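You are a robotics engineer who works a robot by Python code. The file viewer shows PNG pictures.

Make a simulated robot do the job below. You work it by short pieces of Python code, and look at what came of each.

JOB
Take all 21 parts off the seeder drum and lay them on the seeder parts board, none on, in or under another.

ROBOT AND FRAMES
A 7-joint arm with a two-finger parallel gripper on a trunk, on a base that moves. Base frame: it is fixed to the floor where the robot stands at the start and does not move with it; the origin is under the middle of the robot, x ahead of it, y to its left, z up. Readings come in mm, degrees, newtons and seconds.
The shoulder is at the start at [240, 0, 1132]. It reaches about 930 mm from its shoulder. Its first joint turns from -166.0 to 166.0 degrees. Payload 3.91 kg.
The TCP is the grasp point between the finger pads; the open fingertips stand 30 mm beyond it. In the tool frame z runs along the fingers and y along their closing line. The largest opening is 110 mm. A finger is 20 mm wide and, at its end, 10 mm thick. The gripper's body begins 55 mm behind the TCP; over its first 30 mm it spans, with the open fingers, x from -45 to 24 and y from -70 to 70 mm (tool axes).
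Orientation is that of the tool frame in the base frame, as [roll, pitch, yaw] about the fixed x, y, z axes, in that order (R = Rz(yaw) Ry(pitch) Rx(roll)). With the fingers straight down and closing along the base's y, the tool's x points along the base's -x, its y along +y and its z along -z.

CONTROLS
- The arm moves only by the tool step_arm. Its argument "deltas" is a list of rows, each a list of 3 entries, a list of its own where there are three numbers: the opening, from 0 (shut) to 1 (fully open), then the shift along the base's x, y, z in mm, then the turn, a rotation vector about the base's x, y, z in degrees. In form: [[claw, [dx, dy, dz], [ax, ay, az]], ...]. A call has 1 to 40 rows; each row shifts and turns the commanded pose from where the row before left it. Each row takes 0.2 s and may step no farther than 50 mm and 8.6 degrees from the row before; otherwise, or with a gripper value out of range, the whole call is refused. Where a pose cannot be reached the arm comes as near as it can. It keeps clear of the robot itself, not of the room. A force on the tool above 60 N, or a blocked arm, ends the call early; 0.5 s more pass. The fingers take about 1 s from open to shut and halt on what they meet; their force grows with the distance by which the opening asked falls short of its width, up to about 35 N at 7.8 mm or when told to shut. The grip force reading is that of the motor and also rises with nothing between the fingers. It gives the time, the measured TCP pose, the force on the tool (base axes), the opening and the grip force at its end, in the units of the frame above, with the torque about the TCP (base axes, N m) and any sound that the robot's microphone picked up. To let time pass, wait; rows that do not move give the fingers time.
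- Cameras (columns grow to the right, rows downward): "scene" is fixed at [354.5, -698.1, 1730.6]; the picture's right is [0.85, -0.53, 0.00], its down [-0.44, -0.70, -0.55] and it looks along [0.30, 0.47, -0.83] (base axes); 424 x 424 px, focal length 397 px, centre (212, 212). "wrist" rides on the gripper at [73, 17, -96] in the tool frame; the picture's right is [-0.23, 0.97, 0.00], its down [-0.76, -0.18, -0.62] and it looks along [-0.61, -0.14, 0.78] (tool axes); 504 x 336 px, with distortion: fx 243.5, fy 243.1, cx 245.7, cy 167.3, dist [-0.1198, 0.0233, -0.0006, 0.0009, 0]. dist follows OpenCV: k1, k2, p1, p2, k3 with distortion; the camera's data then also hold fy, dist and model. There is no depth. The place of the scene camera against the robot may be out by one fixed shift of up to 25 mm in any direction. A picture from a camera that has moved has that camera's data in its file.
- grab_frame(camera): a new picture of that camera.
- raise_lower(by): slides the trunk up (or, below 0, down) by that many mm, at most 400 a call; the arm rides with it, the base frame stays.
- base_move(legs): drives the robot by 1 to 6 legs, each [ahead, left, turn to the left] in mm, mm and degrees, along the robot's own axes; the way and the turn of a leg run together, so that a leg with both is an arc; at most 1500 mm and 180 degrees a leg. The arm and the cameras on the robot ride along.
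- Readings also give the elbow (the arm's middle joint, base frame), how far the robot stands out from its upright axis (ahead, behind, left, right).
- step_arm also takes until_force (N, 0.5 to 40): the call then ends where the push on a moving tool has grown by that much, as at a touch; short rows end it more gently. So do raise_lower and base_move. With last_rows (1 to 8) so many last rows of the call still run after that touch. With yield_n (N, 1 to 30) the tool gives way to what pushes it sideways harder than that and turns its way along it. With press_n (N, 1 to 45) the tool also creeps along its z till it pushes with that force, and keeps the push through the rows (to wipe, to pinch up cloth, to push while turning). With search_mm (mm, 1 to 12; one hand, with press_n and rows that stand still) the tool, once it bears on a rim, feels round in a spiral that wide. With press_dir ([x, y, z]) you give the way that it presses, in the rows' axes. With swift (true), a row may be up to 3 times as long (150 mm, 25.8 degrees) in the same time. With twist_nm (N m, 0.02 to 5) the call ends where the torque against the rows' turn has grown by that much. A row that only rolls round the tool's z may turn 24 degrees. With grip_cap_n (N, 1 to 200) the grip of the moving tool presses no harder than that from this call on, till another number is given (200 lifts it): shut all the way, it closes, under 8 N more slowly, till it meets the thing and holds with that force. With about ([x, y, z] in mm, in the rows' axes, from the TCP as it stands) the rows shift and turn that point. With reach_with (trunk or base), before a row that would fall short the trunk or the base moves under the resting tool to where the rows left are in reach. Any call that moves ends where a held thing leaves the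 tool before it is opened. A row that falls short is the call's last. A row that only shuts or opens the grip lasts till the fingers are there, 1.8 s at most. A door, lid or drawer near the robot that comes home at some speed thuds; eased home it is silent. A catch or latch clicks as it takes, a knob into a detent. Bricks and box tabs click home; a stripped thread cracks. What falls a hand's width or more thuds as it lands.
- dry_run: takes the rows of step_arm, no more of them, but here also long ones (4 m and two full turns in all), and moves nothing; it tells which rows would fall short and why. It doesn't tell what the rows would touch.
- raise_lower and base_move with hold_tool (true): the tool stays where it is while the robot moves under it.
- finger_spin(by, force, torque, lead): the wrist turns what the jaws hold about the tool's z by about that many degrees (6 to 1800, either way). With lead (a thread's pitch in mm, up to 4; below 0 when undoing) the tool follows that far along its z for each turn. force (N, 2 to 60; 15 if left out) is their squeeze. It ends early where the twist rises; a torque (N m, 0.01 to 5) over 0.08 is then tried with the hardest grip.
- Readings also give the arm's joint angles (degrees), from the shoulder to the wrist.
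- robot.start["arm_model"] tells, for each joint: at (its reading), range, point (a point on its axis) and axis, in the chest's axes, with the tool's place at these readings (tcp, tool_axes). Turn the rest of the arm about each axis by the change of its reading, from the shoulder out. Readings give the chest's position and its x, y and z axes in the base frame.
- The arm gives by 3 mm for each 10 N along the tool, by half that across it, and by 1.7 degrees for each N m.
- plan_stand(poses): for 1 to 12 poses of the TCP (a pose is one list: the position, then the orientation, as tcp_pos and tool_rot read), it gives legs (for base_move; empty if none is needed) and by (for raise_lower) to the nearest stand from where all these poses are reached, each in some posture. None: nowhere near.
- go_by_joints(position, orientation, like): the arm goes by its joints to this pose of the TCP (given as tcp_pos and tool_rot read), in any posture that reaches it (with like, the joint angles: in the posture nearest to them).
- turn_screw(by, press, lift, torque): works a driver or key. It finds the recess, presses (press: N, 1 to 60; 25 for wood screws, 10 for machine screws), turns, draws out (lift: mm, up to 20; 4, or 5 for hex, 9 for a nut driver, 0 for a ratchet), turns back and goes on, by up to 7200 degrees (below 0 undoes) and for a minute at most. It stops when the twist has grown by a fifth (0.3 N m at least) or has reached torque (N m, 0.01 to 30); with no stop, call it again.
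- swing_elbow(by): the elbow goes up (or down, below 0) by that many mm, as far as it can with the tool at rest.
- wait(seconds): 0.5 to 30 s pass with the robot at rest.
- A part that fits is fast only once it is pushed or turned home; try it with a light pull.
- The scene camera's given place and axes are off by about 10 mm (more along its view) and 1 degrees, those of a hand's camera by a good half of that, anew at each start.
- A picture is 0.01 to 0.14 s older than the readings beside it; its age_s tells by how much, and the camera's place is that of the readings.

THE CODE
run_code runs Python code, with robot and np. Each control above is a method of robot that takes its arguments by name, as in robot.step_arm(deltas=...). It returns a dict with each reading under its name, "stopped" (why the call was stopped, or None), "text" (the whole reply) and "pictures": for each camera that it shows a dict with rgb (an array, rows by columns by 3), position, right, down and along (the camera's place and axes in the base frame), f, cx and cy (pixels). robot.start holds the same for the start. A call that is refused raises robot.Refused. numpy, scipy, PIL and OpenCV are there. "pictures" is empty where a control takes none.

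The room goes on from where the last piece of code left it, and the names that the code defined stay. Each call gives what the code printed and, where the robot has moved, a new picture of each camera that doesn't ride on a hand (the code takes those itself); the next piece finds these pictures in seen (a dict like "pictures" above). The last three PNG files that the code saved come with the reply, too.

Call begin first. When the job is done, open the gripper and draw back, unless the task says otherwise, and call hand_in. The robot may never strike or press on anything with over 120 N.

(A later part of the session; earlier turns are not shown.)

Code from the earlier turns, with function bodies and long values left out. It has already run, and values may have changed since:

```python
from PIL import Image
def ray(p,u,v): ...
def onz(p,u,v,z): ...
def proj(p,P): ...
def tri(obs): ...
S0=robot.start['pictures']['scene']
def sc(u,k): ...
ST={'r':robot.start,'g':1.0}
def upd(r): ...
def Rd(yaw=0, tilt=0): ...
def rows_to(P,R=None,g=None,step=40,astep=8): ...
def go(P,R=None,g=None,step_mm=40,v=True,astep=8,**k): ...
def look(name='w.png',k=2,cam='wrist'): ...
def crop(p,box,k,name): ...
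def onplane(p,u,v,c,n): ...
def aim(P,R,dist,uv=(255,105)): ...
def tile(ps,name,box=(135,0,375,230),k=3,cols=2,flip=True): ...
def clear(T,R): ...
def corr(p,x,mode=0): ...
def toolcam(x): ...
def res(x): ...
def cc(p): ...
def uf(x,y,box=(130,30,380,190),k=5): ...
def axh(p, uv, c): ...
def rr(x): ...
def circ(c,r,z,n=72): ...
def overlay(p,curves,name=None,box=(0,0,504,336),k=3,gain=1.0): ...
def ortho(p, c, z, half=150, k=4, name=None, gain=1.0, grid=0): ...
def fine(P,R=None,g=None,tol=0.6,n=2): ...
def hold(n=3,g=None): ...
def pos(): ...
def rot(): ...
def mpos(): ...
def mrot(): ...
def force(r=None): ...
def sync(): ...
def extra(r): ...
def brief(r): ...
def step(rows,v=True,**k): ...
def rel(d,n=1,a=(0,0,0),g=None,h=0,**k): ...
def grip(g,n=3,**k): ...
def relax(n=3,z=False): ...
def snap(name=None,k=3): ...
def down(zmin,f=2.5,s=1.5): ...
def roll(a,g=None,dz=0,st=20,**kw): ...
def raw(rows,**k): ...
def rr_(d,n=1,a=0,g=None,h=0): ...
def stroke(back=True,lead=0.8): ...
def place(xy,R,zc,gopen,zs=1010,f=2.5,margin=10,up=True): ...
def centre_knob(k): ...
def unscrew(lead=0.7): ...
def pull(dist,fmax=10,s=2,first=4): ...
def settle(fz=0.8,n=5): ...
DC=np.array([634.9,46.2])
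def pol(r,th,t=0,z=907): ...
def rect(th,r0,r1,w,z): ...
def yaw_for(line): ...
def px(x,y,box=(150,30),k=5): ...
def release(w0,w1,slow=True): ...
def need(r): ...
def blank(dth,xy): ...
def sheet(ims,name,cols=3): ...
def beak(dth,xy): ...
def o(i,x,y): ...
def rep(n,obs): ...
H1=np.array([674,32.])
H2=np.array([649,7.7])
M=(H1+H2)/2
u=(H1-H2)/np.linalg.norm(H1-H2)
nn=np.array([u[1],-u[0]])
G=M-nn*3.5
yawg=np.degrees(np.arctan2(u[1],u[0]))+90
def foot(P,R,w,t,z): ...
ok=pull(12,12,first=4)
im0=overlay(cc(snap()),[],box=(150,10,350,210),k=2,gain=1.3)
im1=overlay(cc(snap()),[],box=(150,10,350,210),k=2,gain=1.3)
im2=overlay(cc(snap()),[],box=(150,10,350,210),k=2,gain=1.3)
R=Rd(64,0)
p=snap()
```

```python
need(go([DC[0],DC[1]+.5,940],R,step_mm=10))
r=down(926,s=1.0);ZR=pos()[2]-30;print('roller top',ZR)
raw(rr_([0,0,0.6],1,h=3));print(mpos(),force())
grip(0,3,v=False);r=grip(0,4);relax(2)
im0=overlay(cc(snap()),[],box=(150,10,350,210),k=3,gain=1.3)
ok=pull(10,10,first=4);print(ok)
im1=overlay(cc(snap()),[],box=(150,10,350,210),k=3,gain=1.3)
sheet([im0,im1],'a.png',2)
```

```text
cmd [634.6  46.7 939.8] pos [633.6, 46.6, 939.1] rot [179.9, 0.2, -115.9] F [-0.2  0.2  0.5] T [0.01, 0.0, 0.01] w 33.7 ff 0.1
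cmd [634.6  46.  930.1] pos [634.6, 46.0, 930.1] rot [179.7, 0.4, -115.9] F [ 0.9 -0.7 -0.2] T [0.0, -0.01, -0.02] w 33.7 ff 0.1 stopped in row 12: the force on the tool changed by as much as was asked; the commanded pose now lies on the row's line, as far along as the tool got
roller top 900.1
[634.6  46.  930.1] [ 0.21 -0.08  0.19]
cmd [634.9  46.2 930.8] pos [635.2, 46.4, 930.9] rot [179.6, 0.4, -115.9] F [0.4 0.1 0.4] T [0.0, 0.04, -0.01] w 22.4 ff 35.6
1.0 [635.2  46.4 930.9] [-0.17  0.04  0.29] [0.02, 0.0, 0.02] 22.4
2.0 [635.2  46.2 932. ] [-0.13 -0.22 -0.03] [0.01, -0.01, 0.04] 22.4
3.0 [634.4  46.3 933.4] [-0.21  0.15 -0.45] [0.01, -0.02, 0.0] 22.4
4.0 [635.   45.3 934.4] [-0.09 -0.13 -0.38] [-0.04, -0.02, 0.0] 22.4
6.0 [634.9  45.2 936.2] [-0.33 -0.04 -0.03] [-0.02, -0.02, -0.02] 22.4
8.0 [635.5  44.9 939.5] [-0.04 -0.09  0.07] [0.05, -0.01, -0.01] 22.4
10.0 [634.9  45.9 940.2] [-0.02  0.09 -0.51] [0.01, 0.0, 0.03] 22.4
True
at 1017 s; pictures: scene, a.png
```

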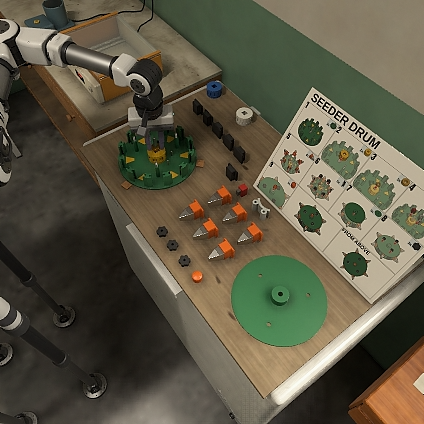

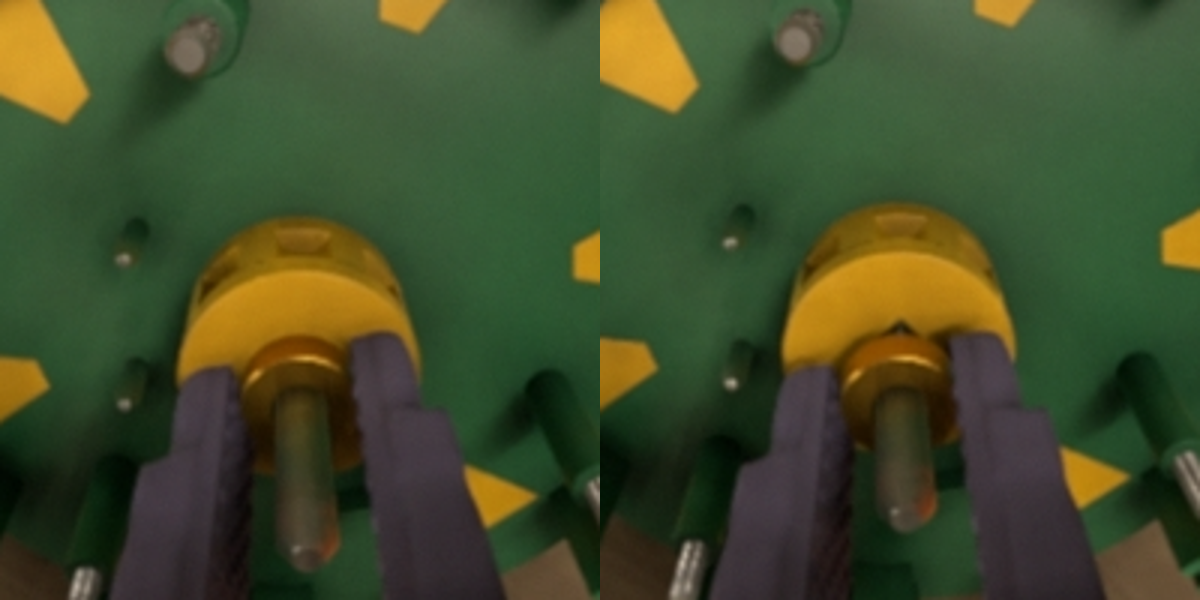

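```python
need(rel([0,0,52],n=18,until_force=4))
print(ST['r']['width'])
place((770,-338),Rd(0,0),892,None)
im0=overlay(cc(snap()),[],box=(150,10,350,210),k=2,gain=1.3)
release(22.4,36)
im1=overlay(cc(snap()),[],box=(150,10,350,210),k=2,gain=1.3)
rel([0,0,50],n=6,v=False);go([770,-338,1010],v=False)
im2=overlay(cc(snap()),[],box=(150,10,350,210),k=2,gain=1.3)
sheet([im0,im1,im2],'a.png',3)
R=Rd(110,0)
go([DC[0],DC[1],1020],R,g=60/110,v=False)
need(go([DC[0],DC[1],960],R,step_mm=10))
p=snap()
overlay(cc(p),[circ(DC,24.7,900)]+foot(np.r_[DC,0],R,60,14,900)+foot(np.r_[DC,0],R,60,10,884),'b.png',box=(130,10,370,220),k=5,gain=1.3)
```

```text
cmd [634.9  46.2 992.8] pos [635.1, 46.3, 993.0] rot [179.6, 0.4, -115.9] F [-0.7 -0.1 -0.4] T [-0.03, -0.01, 0.02] w 22.4 ff 35.2
22.4
cmd [ 770.1 -338.5  892.4] pos [770.1, -338.5, 892.4] rot [-180.0, -0.1, 179.8] F [ 0.1  0.5 -0.1] T [0.02, -0.03, 0.0] w 22.4 ff 35.0 stopped in row 9: the force on the tool changed by as much as was asked; the commanded pose now lies on the row's line, as far along as the tool got
cmd [ 770.1 -338.5  892.4] pos [770.1, -338.5, 892.4] rot [-180.0, -0.2, 179.8] F [0.1 0.1 0.3] T [0.01, 0.0, 0.03] w 22.4 ff 35.1
cmd [634.5  46.4 960. ] pos [633.4, 47.2, 960.1] rot [-179.9, 0.0, -69.9] F [0.2 0.1 0.5] T [0.0, 0.01, 0.0] w 59.3 ff 0.0
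at 1041 s; pictures: scene, a.png, b.png
```

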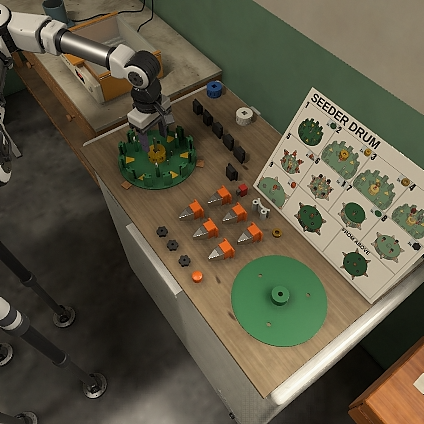

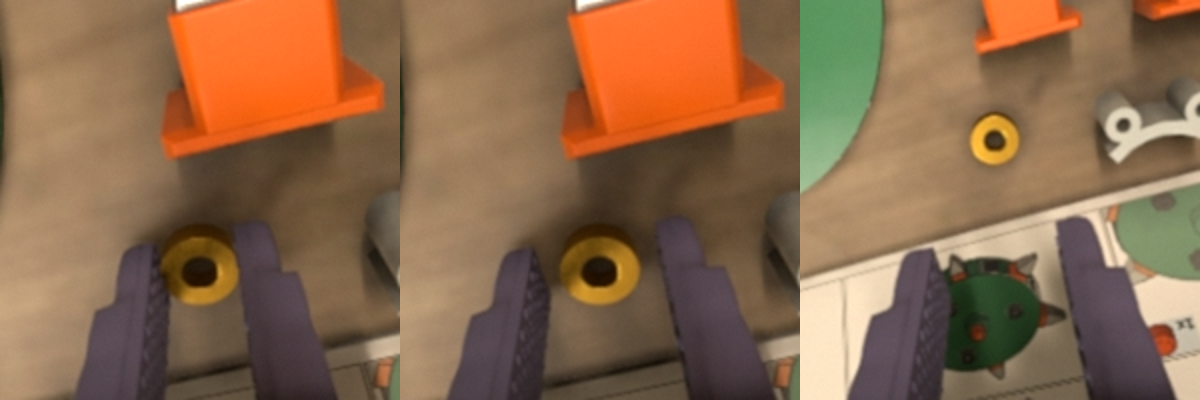

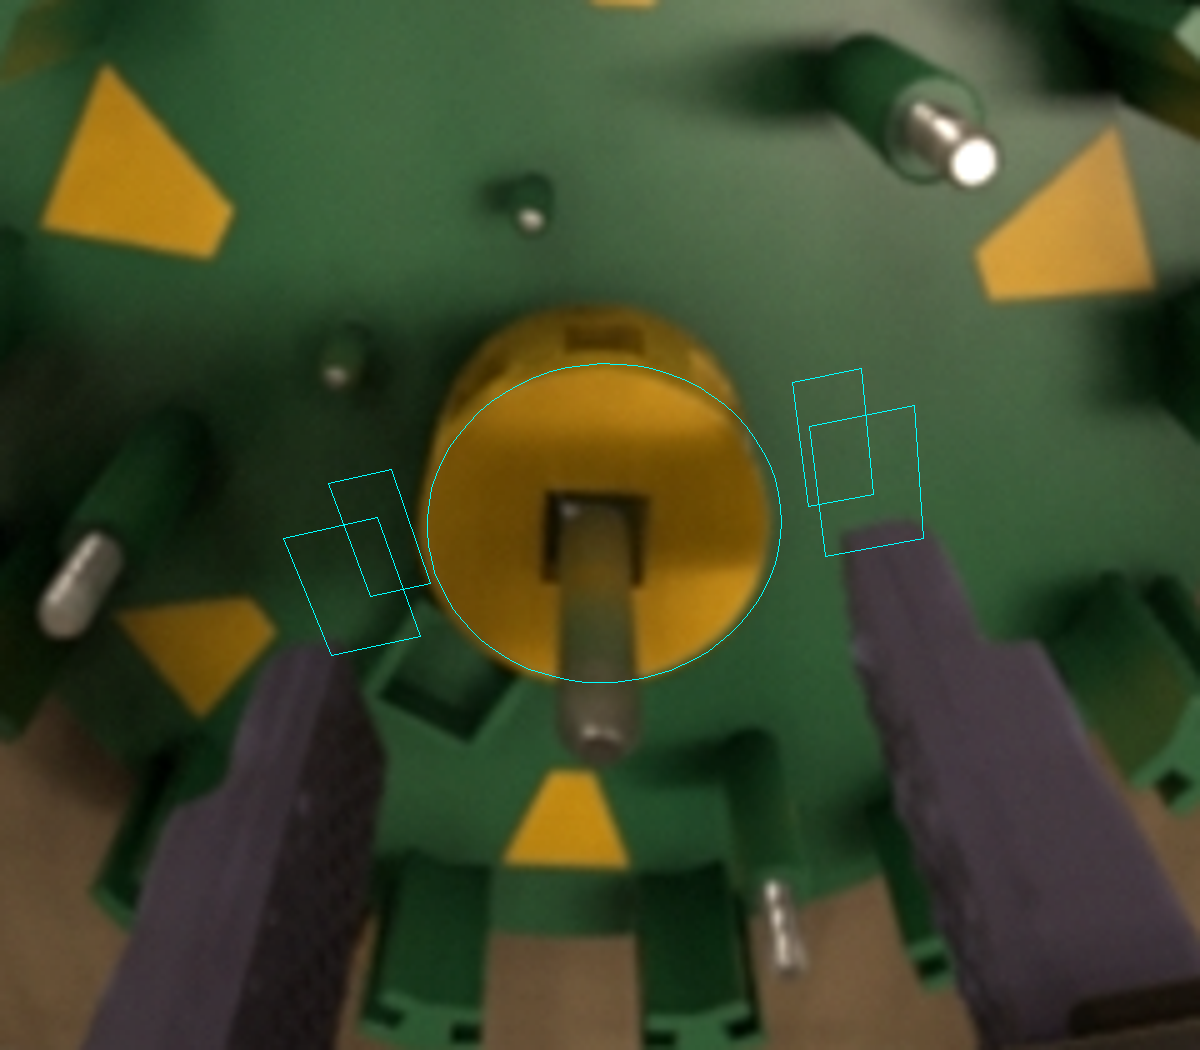

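```python
need(go([DC[0],DC[1],912],R,step_mm=2,until_force=4))
grip(0,3,v=False);r=grip(0,4);relax(2)
im0=overlay(cc(snap()),[],box=(150,10,350,210),k=3,gain=1.3)
ok=pull(14,12,first=4);print(ok)
im1=overlay(cc(snap()),[],box=(150,10,350,210),k=3,gain=1.3)
sheet([im0,im1],'a.png',2)
```

```text
cmd [634.9  45.9 912.2] pos [634.9, 45.0, 913.0] rot [-179.8, 0.0, -69.8] F [-0.2  0.  -0.2] T [-0.02, 0.01, 0.01] w 59.3 ff 0.1
cmd [634.9  45.5 912.6] pos [635.0, 45.0, 913.1] rot [-179.8, 0.0, -69.8] F [ 0.1 -0.1  0.4] T [0.01, 0.01, 0.02] w 48.4 ff 35.3
1.0 [634.2  46.1 913.8] [-0.02 -0.24  0.1 ] [0.01, -0.02, 0.02] 48.4
2.0 [636.2  44.9 914. ] [-0.19 -0.03 -0.4 ] [0.01, -0.06, -0.01] 48.4
3.0 [635.9  45.9 915.9] [-0.05 -0.57 -0.52] [0.01, 0.02, -0.01] 48.4
4.0 [634.9  46.4 916.5] [-0.38 -0.03 -0.25] [-0.02, 0.01, 0.03] 48.4
6.0 [634.7  46.3 918.8] [-0.64 -0.12 -0.63] [0.0, 0.01, 0.01] 48.4
8.0 [634.2  46.  919.8] [-0.22 -0.03 -0.66] [-0.01, -0.02, 0.05] 48.4
14.0 [635.1  45.7 925.4] [ 0.09  0.38 -0.3 ] [0.04, -0.01, 0.0] 48.4
True
at 1058 s; pictures: scene, a.png
```

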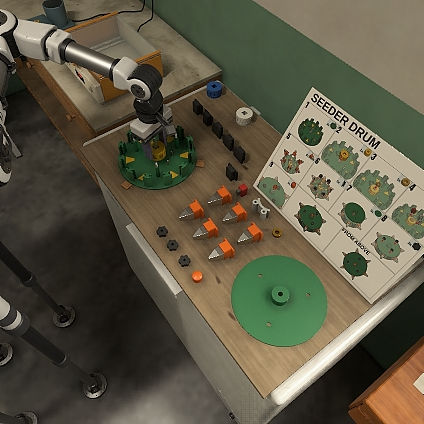

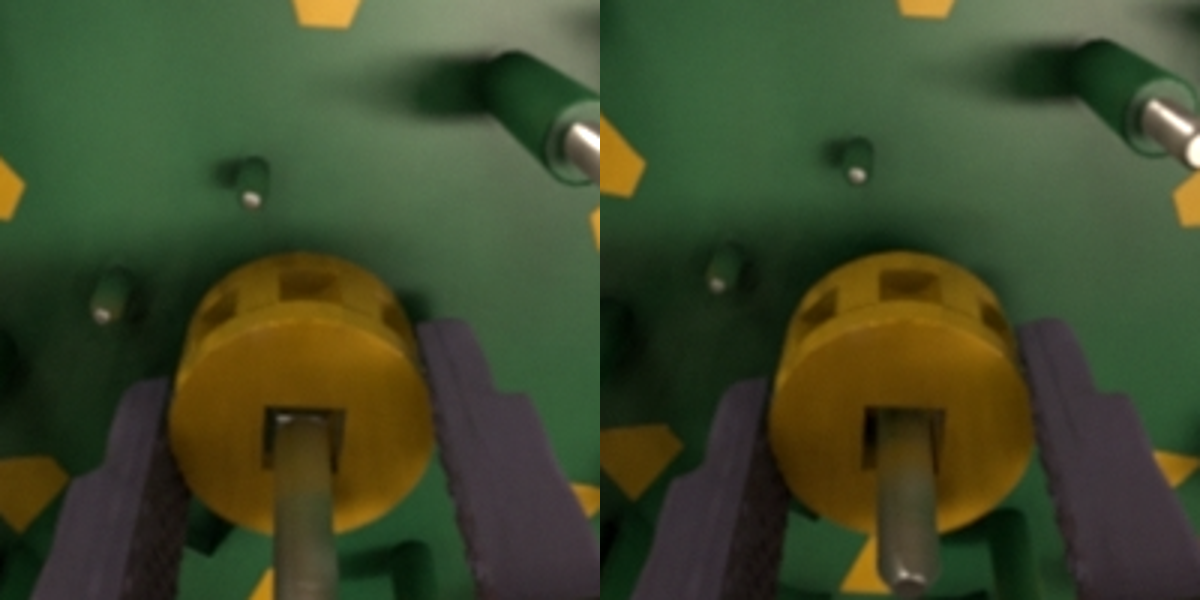

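```python
need(rel([0,0,80],n=27,until_force=5))
print(ST['r']['width'])
place((560,-112),Rd(90,0),905,None)
im0=overlay(cc(snap()),[],box=(150,10,350,210),k=2,gain=1.3)
release(48.4,62)
im1=overlay(cc(snap()),[],box=(150,10,350,210),k=2,gain=1.3)
rel([0,0,50],n=6,v=False);go([560,-112,1030],v=False)
im2=overlay(cc(snap()),[],box=(150,10,350,210),k=2,gain=1.3)
sheet([im0,im1,im2],'a.png',3)
```

```text
cmd [ 635.    45.7 1006.5] pos [635.3, 46.4, 1006.3] rot [-179.8, 0.1, -70.0] F [-0.2  0.1 -0.6] T [0.01, 0.03, -0.03] w 48.4 ff 35.0
48.4
cmd [ 559.6 -112.6  905.5] pos [559.6, -112.6, 905.5] rot [-180.0, 0.0, -90.1] F [0.9 0.3 0.4] T [-0.03, 0.02, -0.01] w 48.3 ff 34.2 stopped in row 9: the force on the tool changed by as much as was asked; the commanded pose now lies on the row's line, as far along as the tool got
cmd [ 559.6 -112.6  905.5] pos [559.7, -112.6, 905.5] rot [-180.0, 0.0, -90.1] F [ 0.4  0.4 -0. ] T [-0.03, 0.05, -0.01] w 48.3 ff 34.3
at 1077 s; pictures: scene, a.png
```

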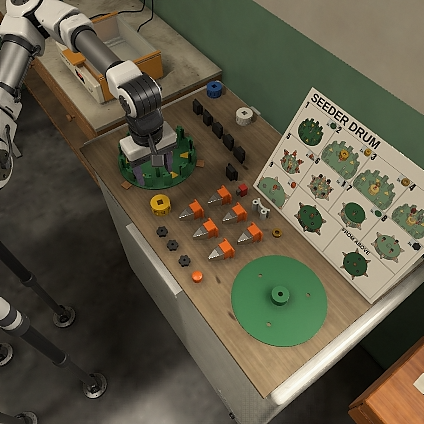

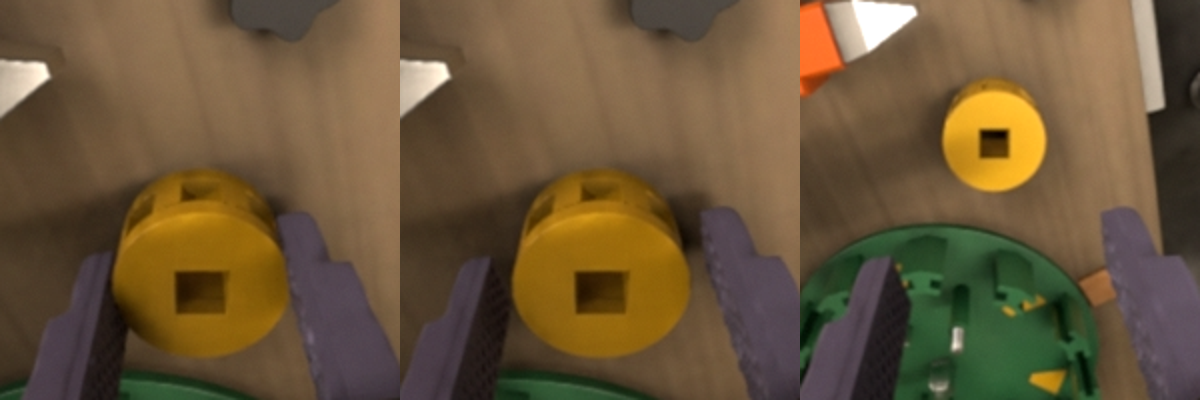

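```python
go([560,-112,1120],Rd(40,0),g=1,v=False)
go([660,-290,1150],Rd(0,-20),v=False);pa=snap()
go([700,50,1150],Rd(0,-20),v=False);pb=snap()
sheet([overlay(cc(q),[],box=(60,0,450,240),k=3,gain=1.2) for q in (pa,pb)],'a.png',1)
r=go([526,302,1154],Rd(0,0))
robot.wait(seconds=2)
s=look(None,cam='scene')
sheet([Image.fromarray(q['rgb']).crop((70,60,390,400)).resize((800,850),Image.LANCZOS) for q in (S0,s)],'b.png',2)
```

```text
cmd [ 526.2  302.1 1153.8] pos [526.9, 302.4, 1153.3] rot [-179.8, 0.1, 179.9] F [0.9 0.9 0.4] T [0.02, 0.02, -0.02] w 110.1 ff 0.1
at 1088 s; pictures: scene, a.png, b.png
```

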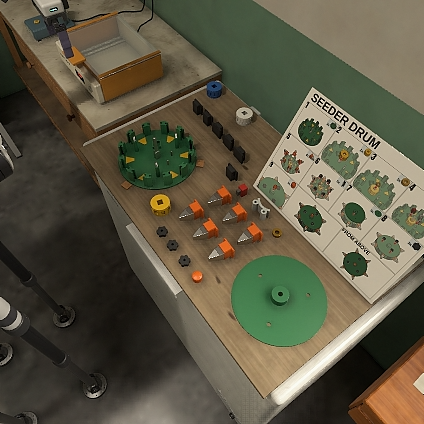

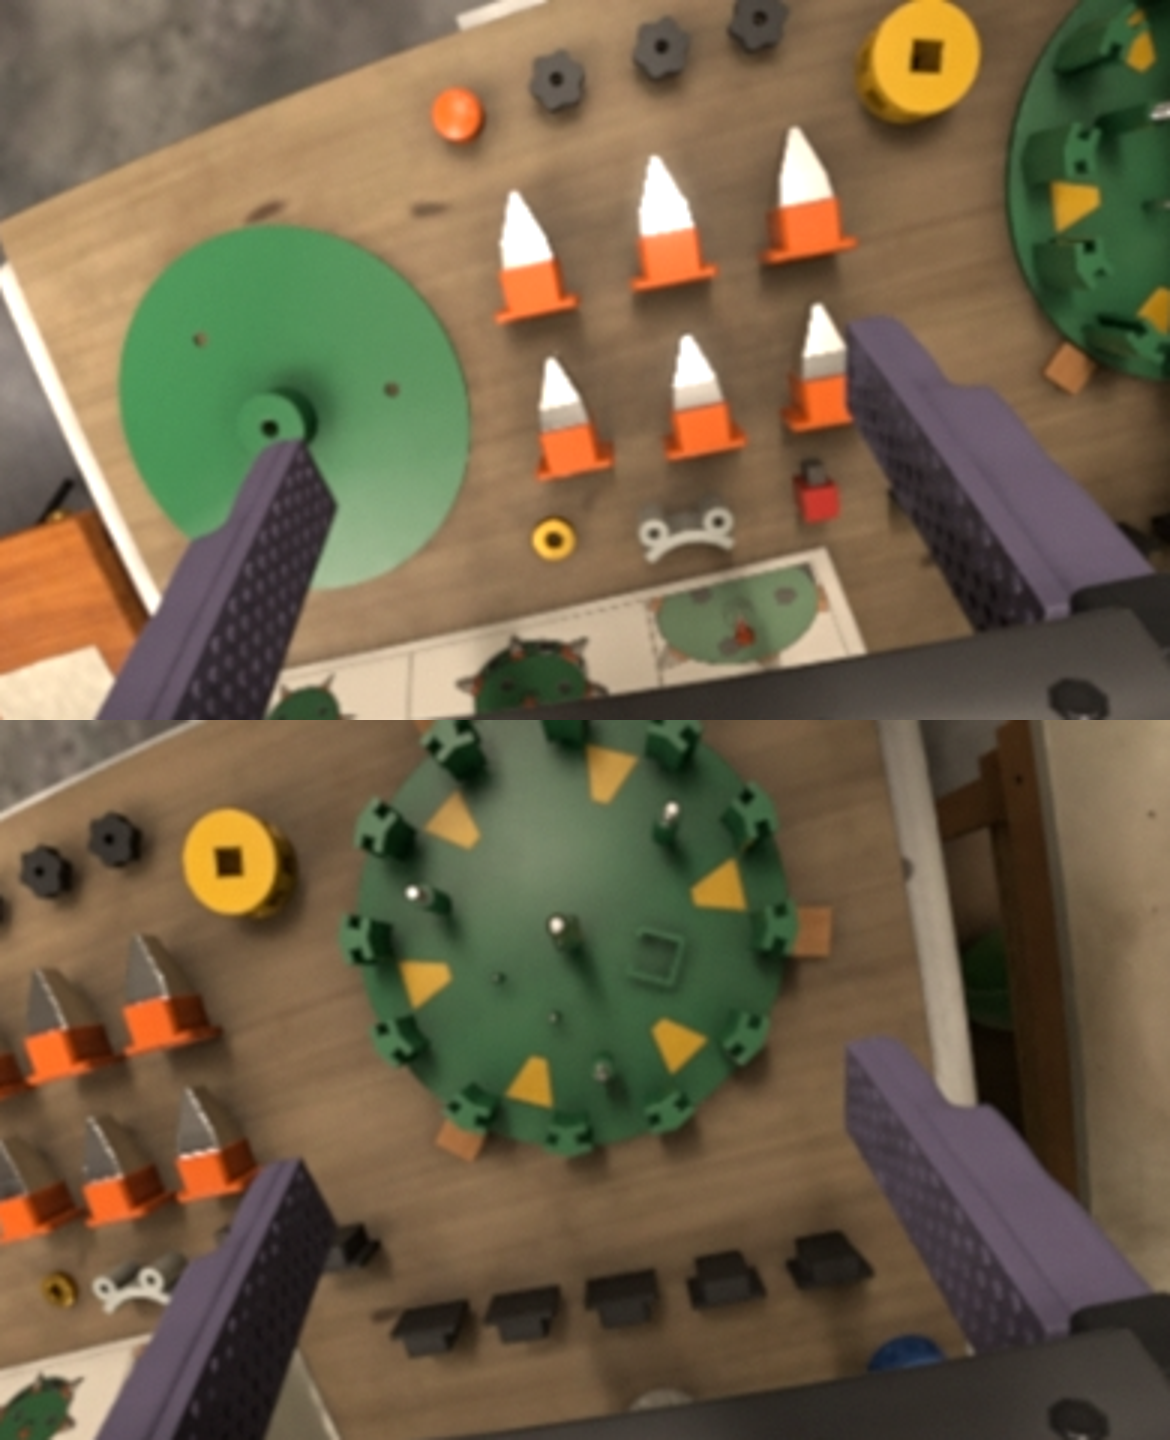

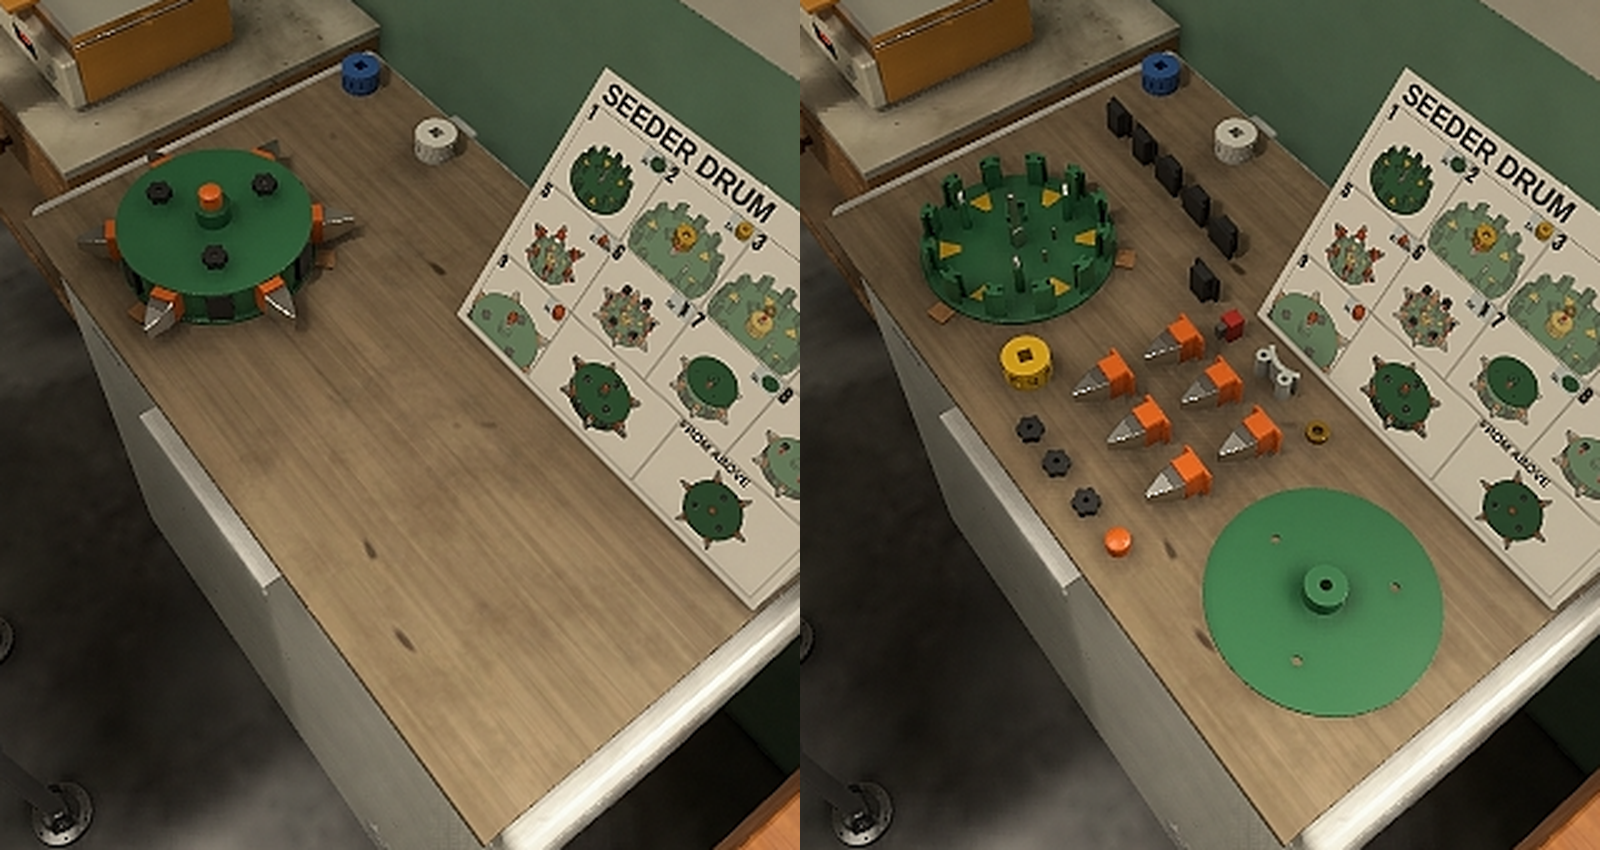

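Request:
hand_in()

```text
Handed in.
```

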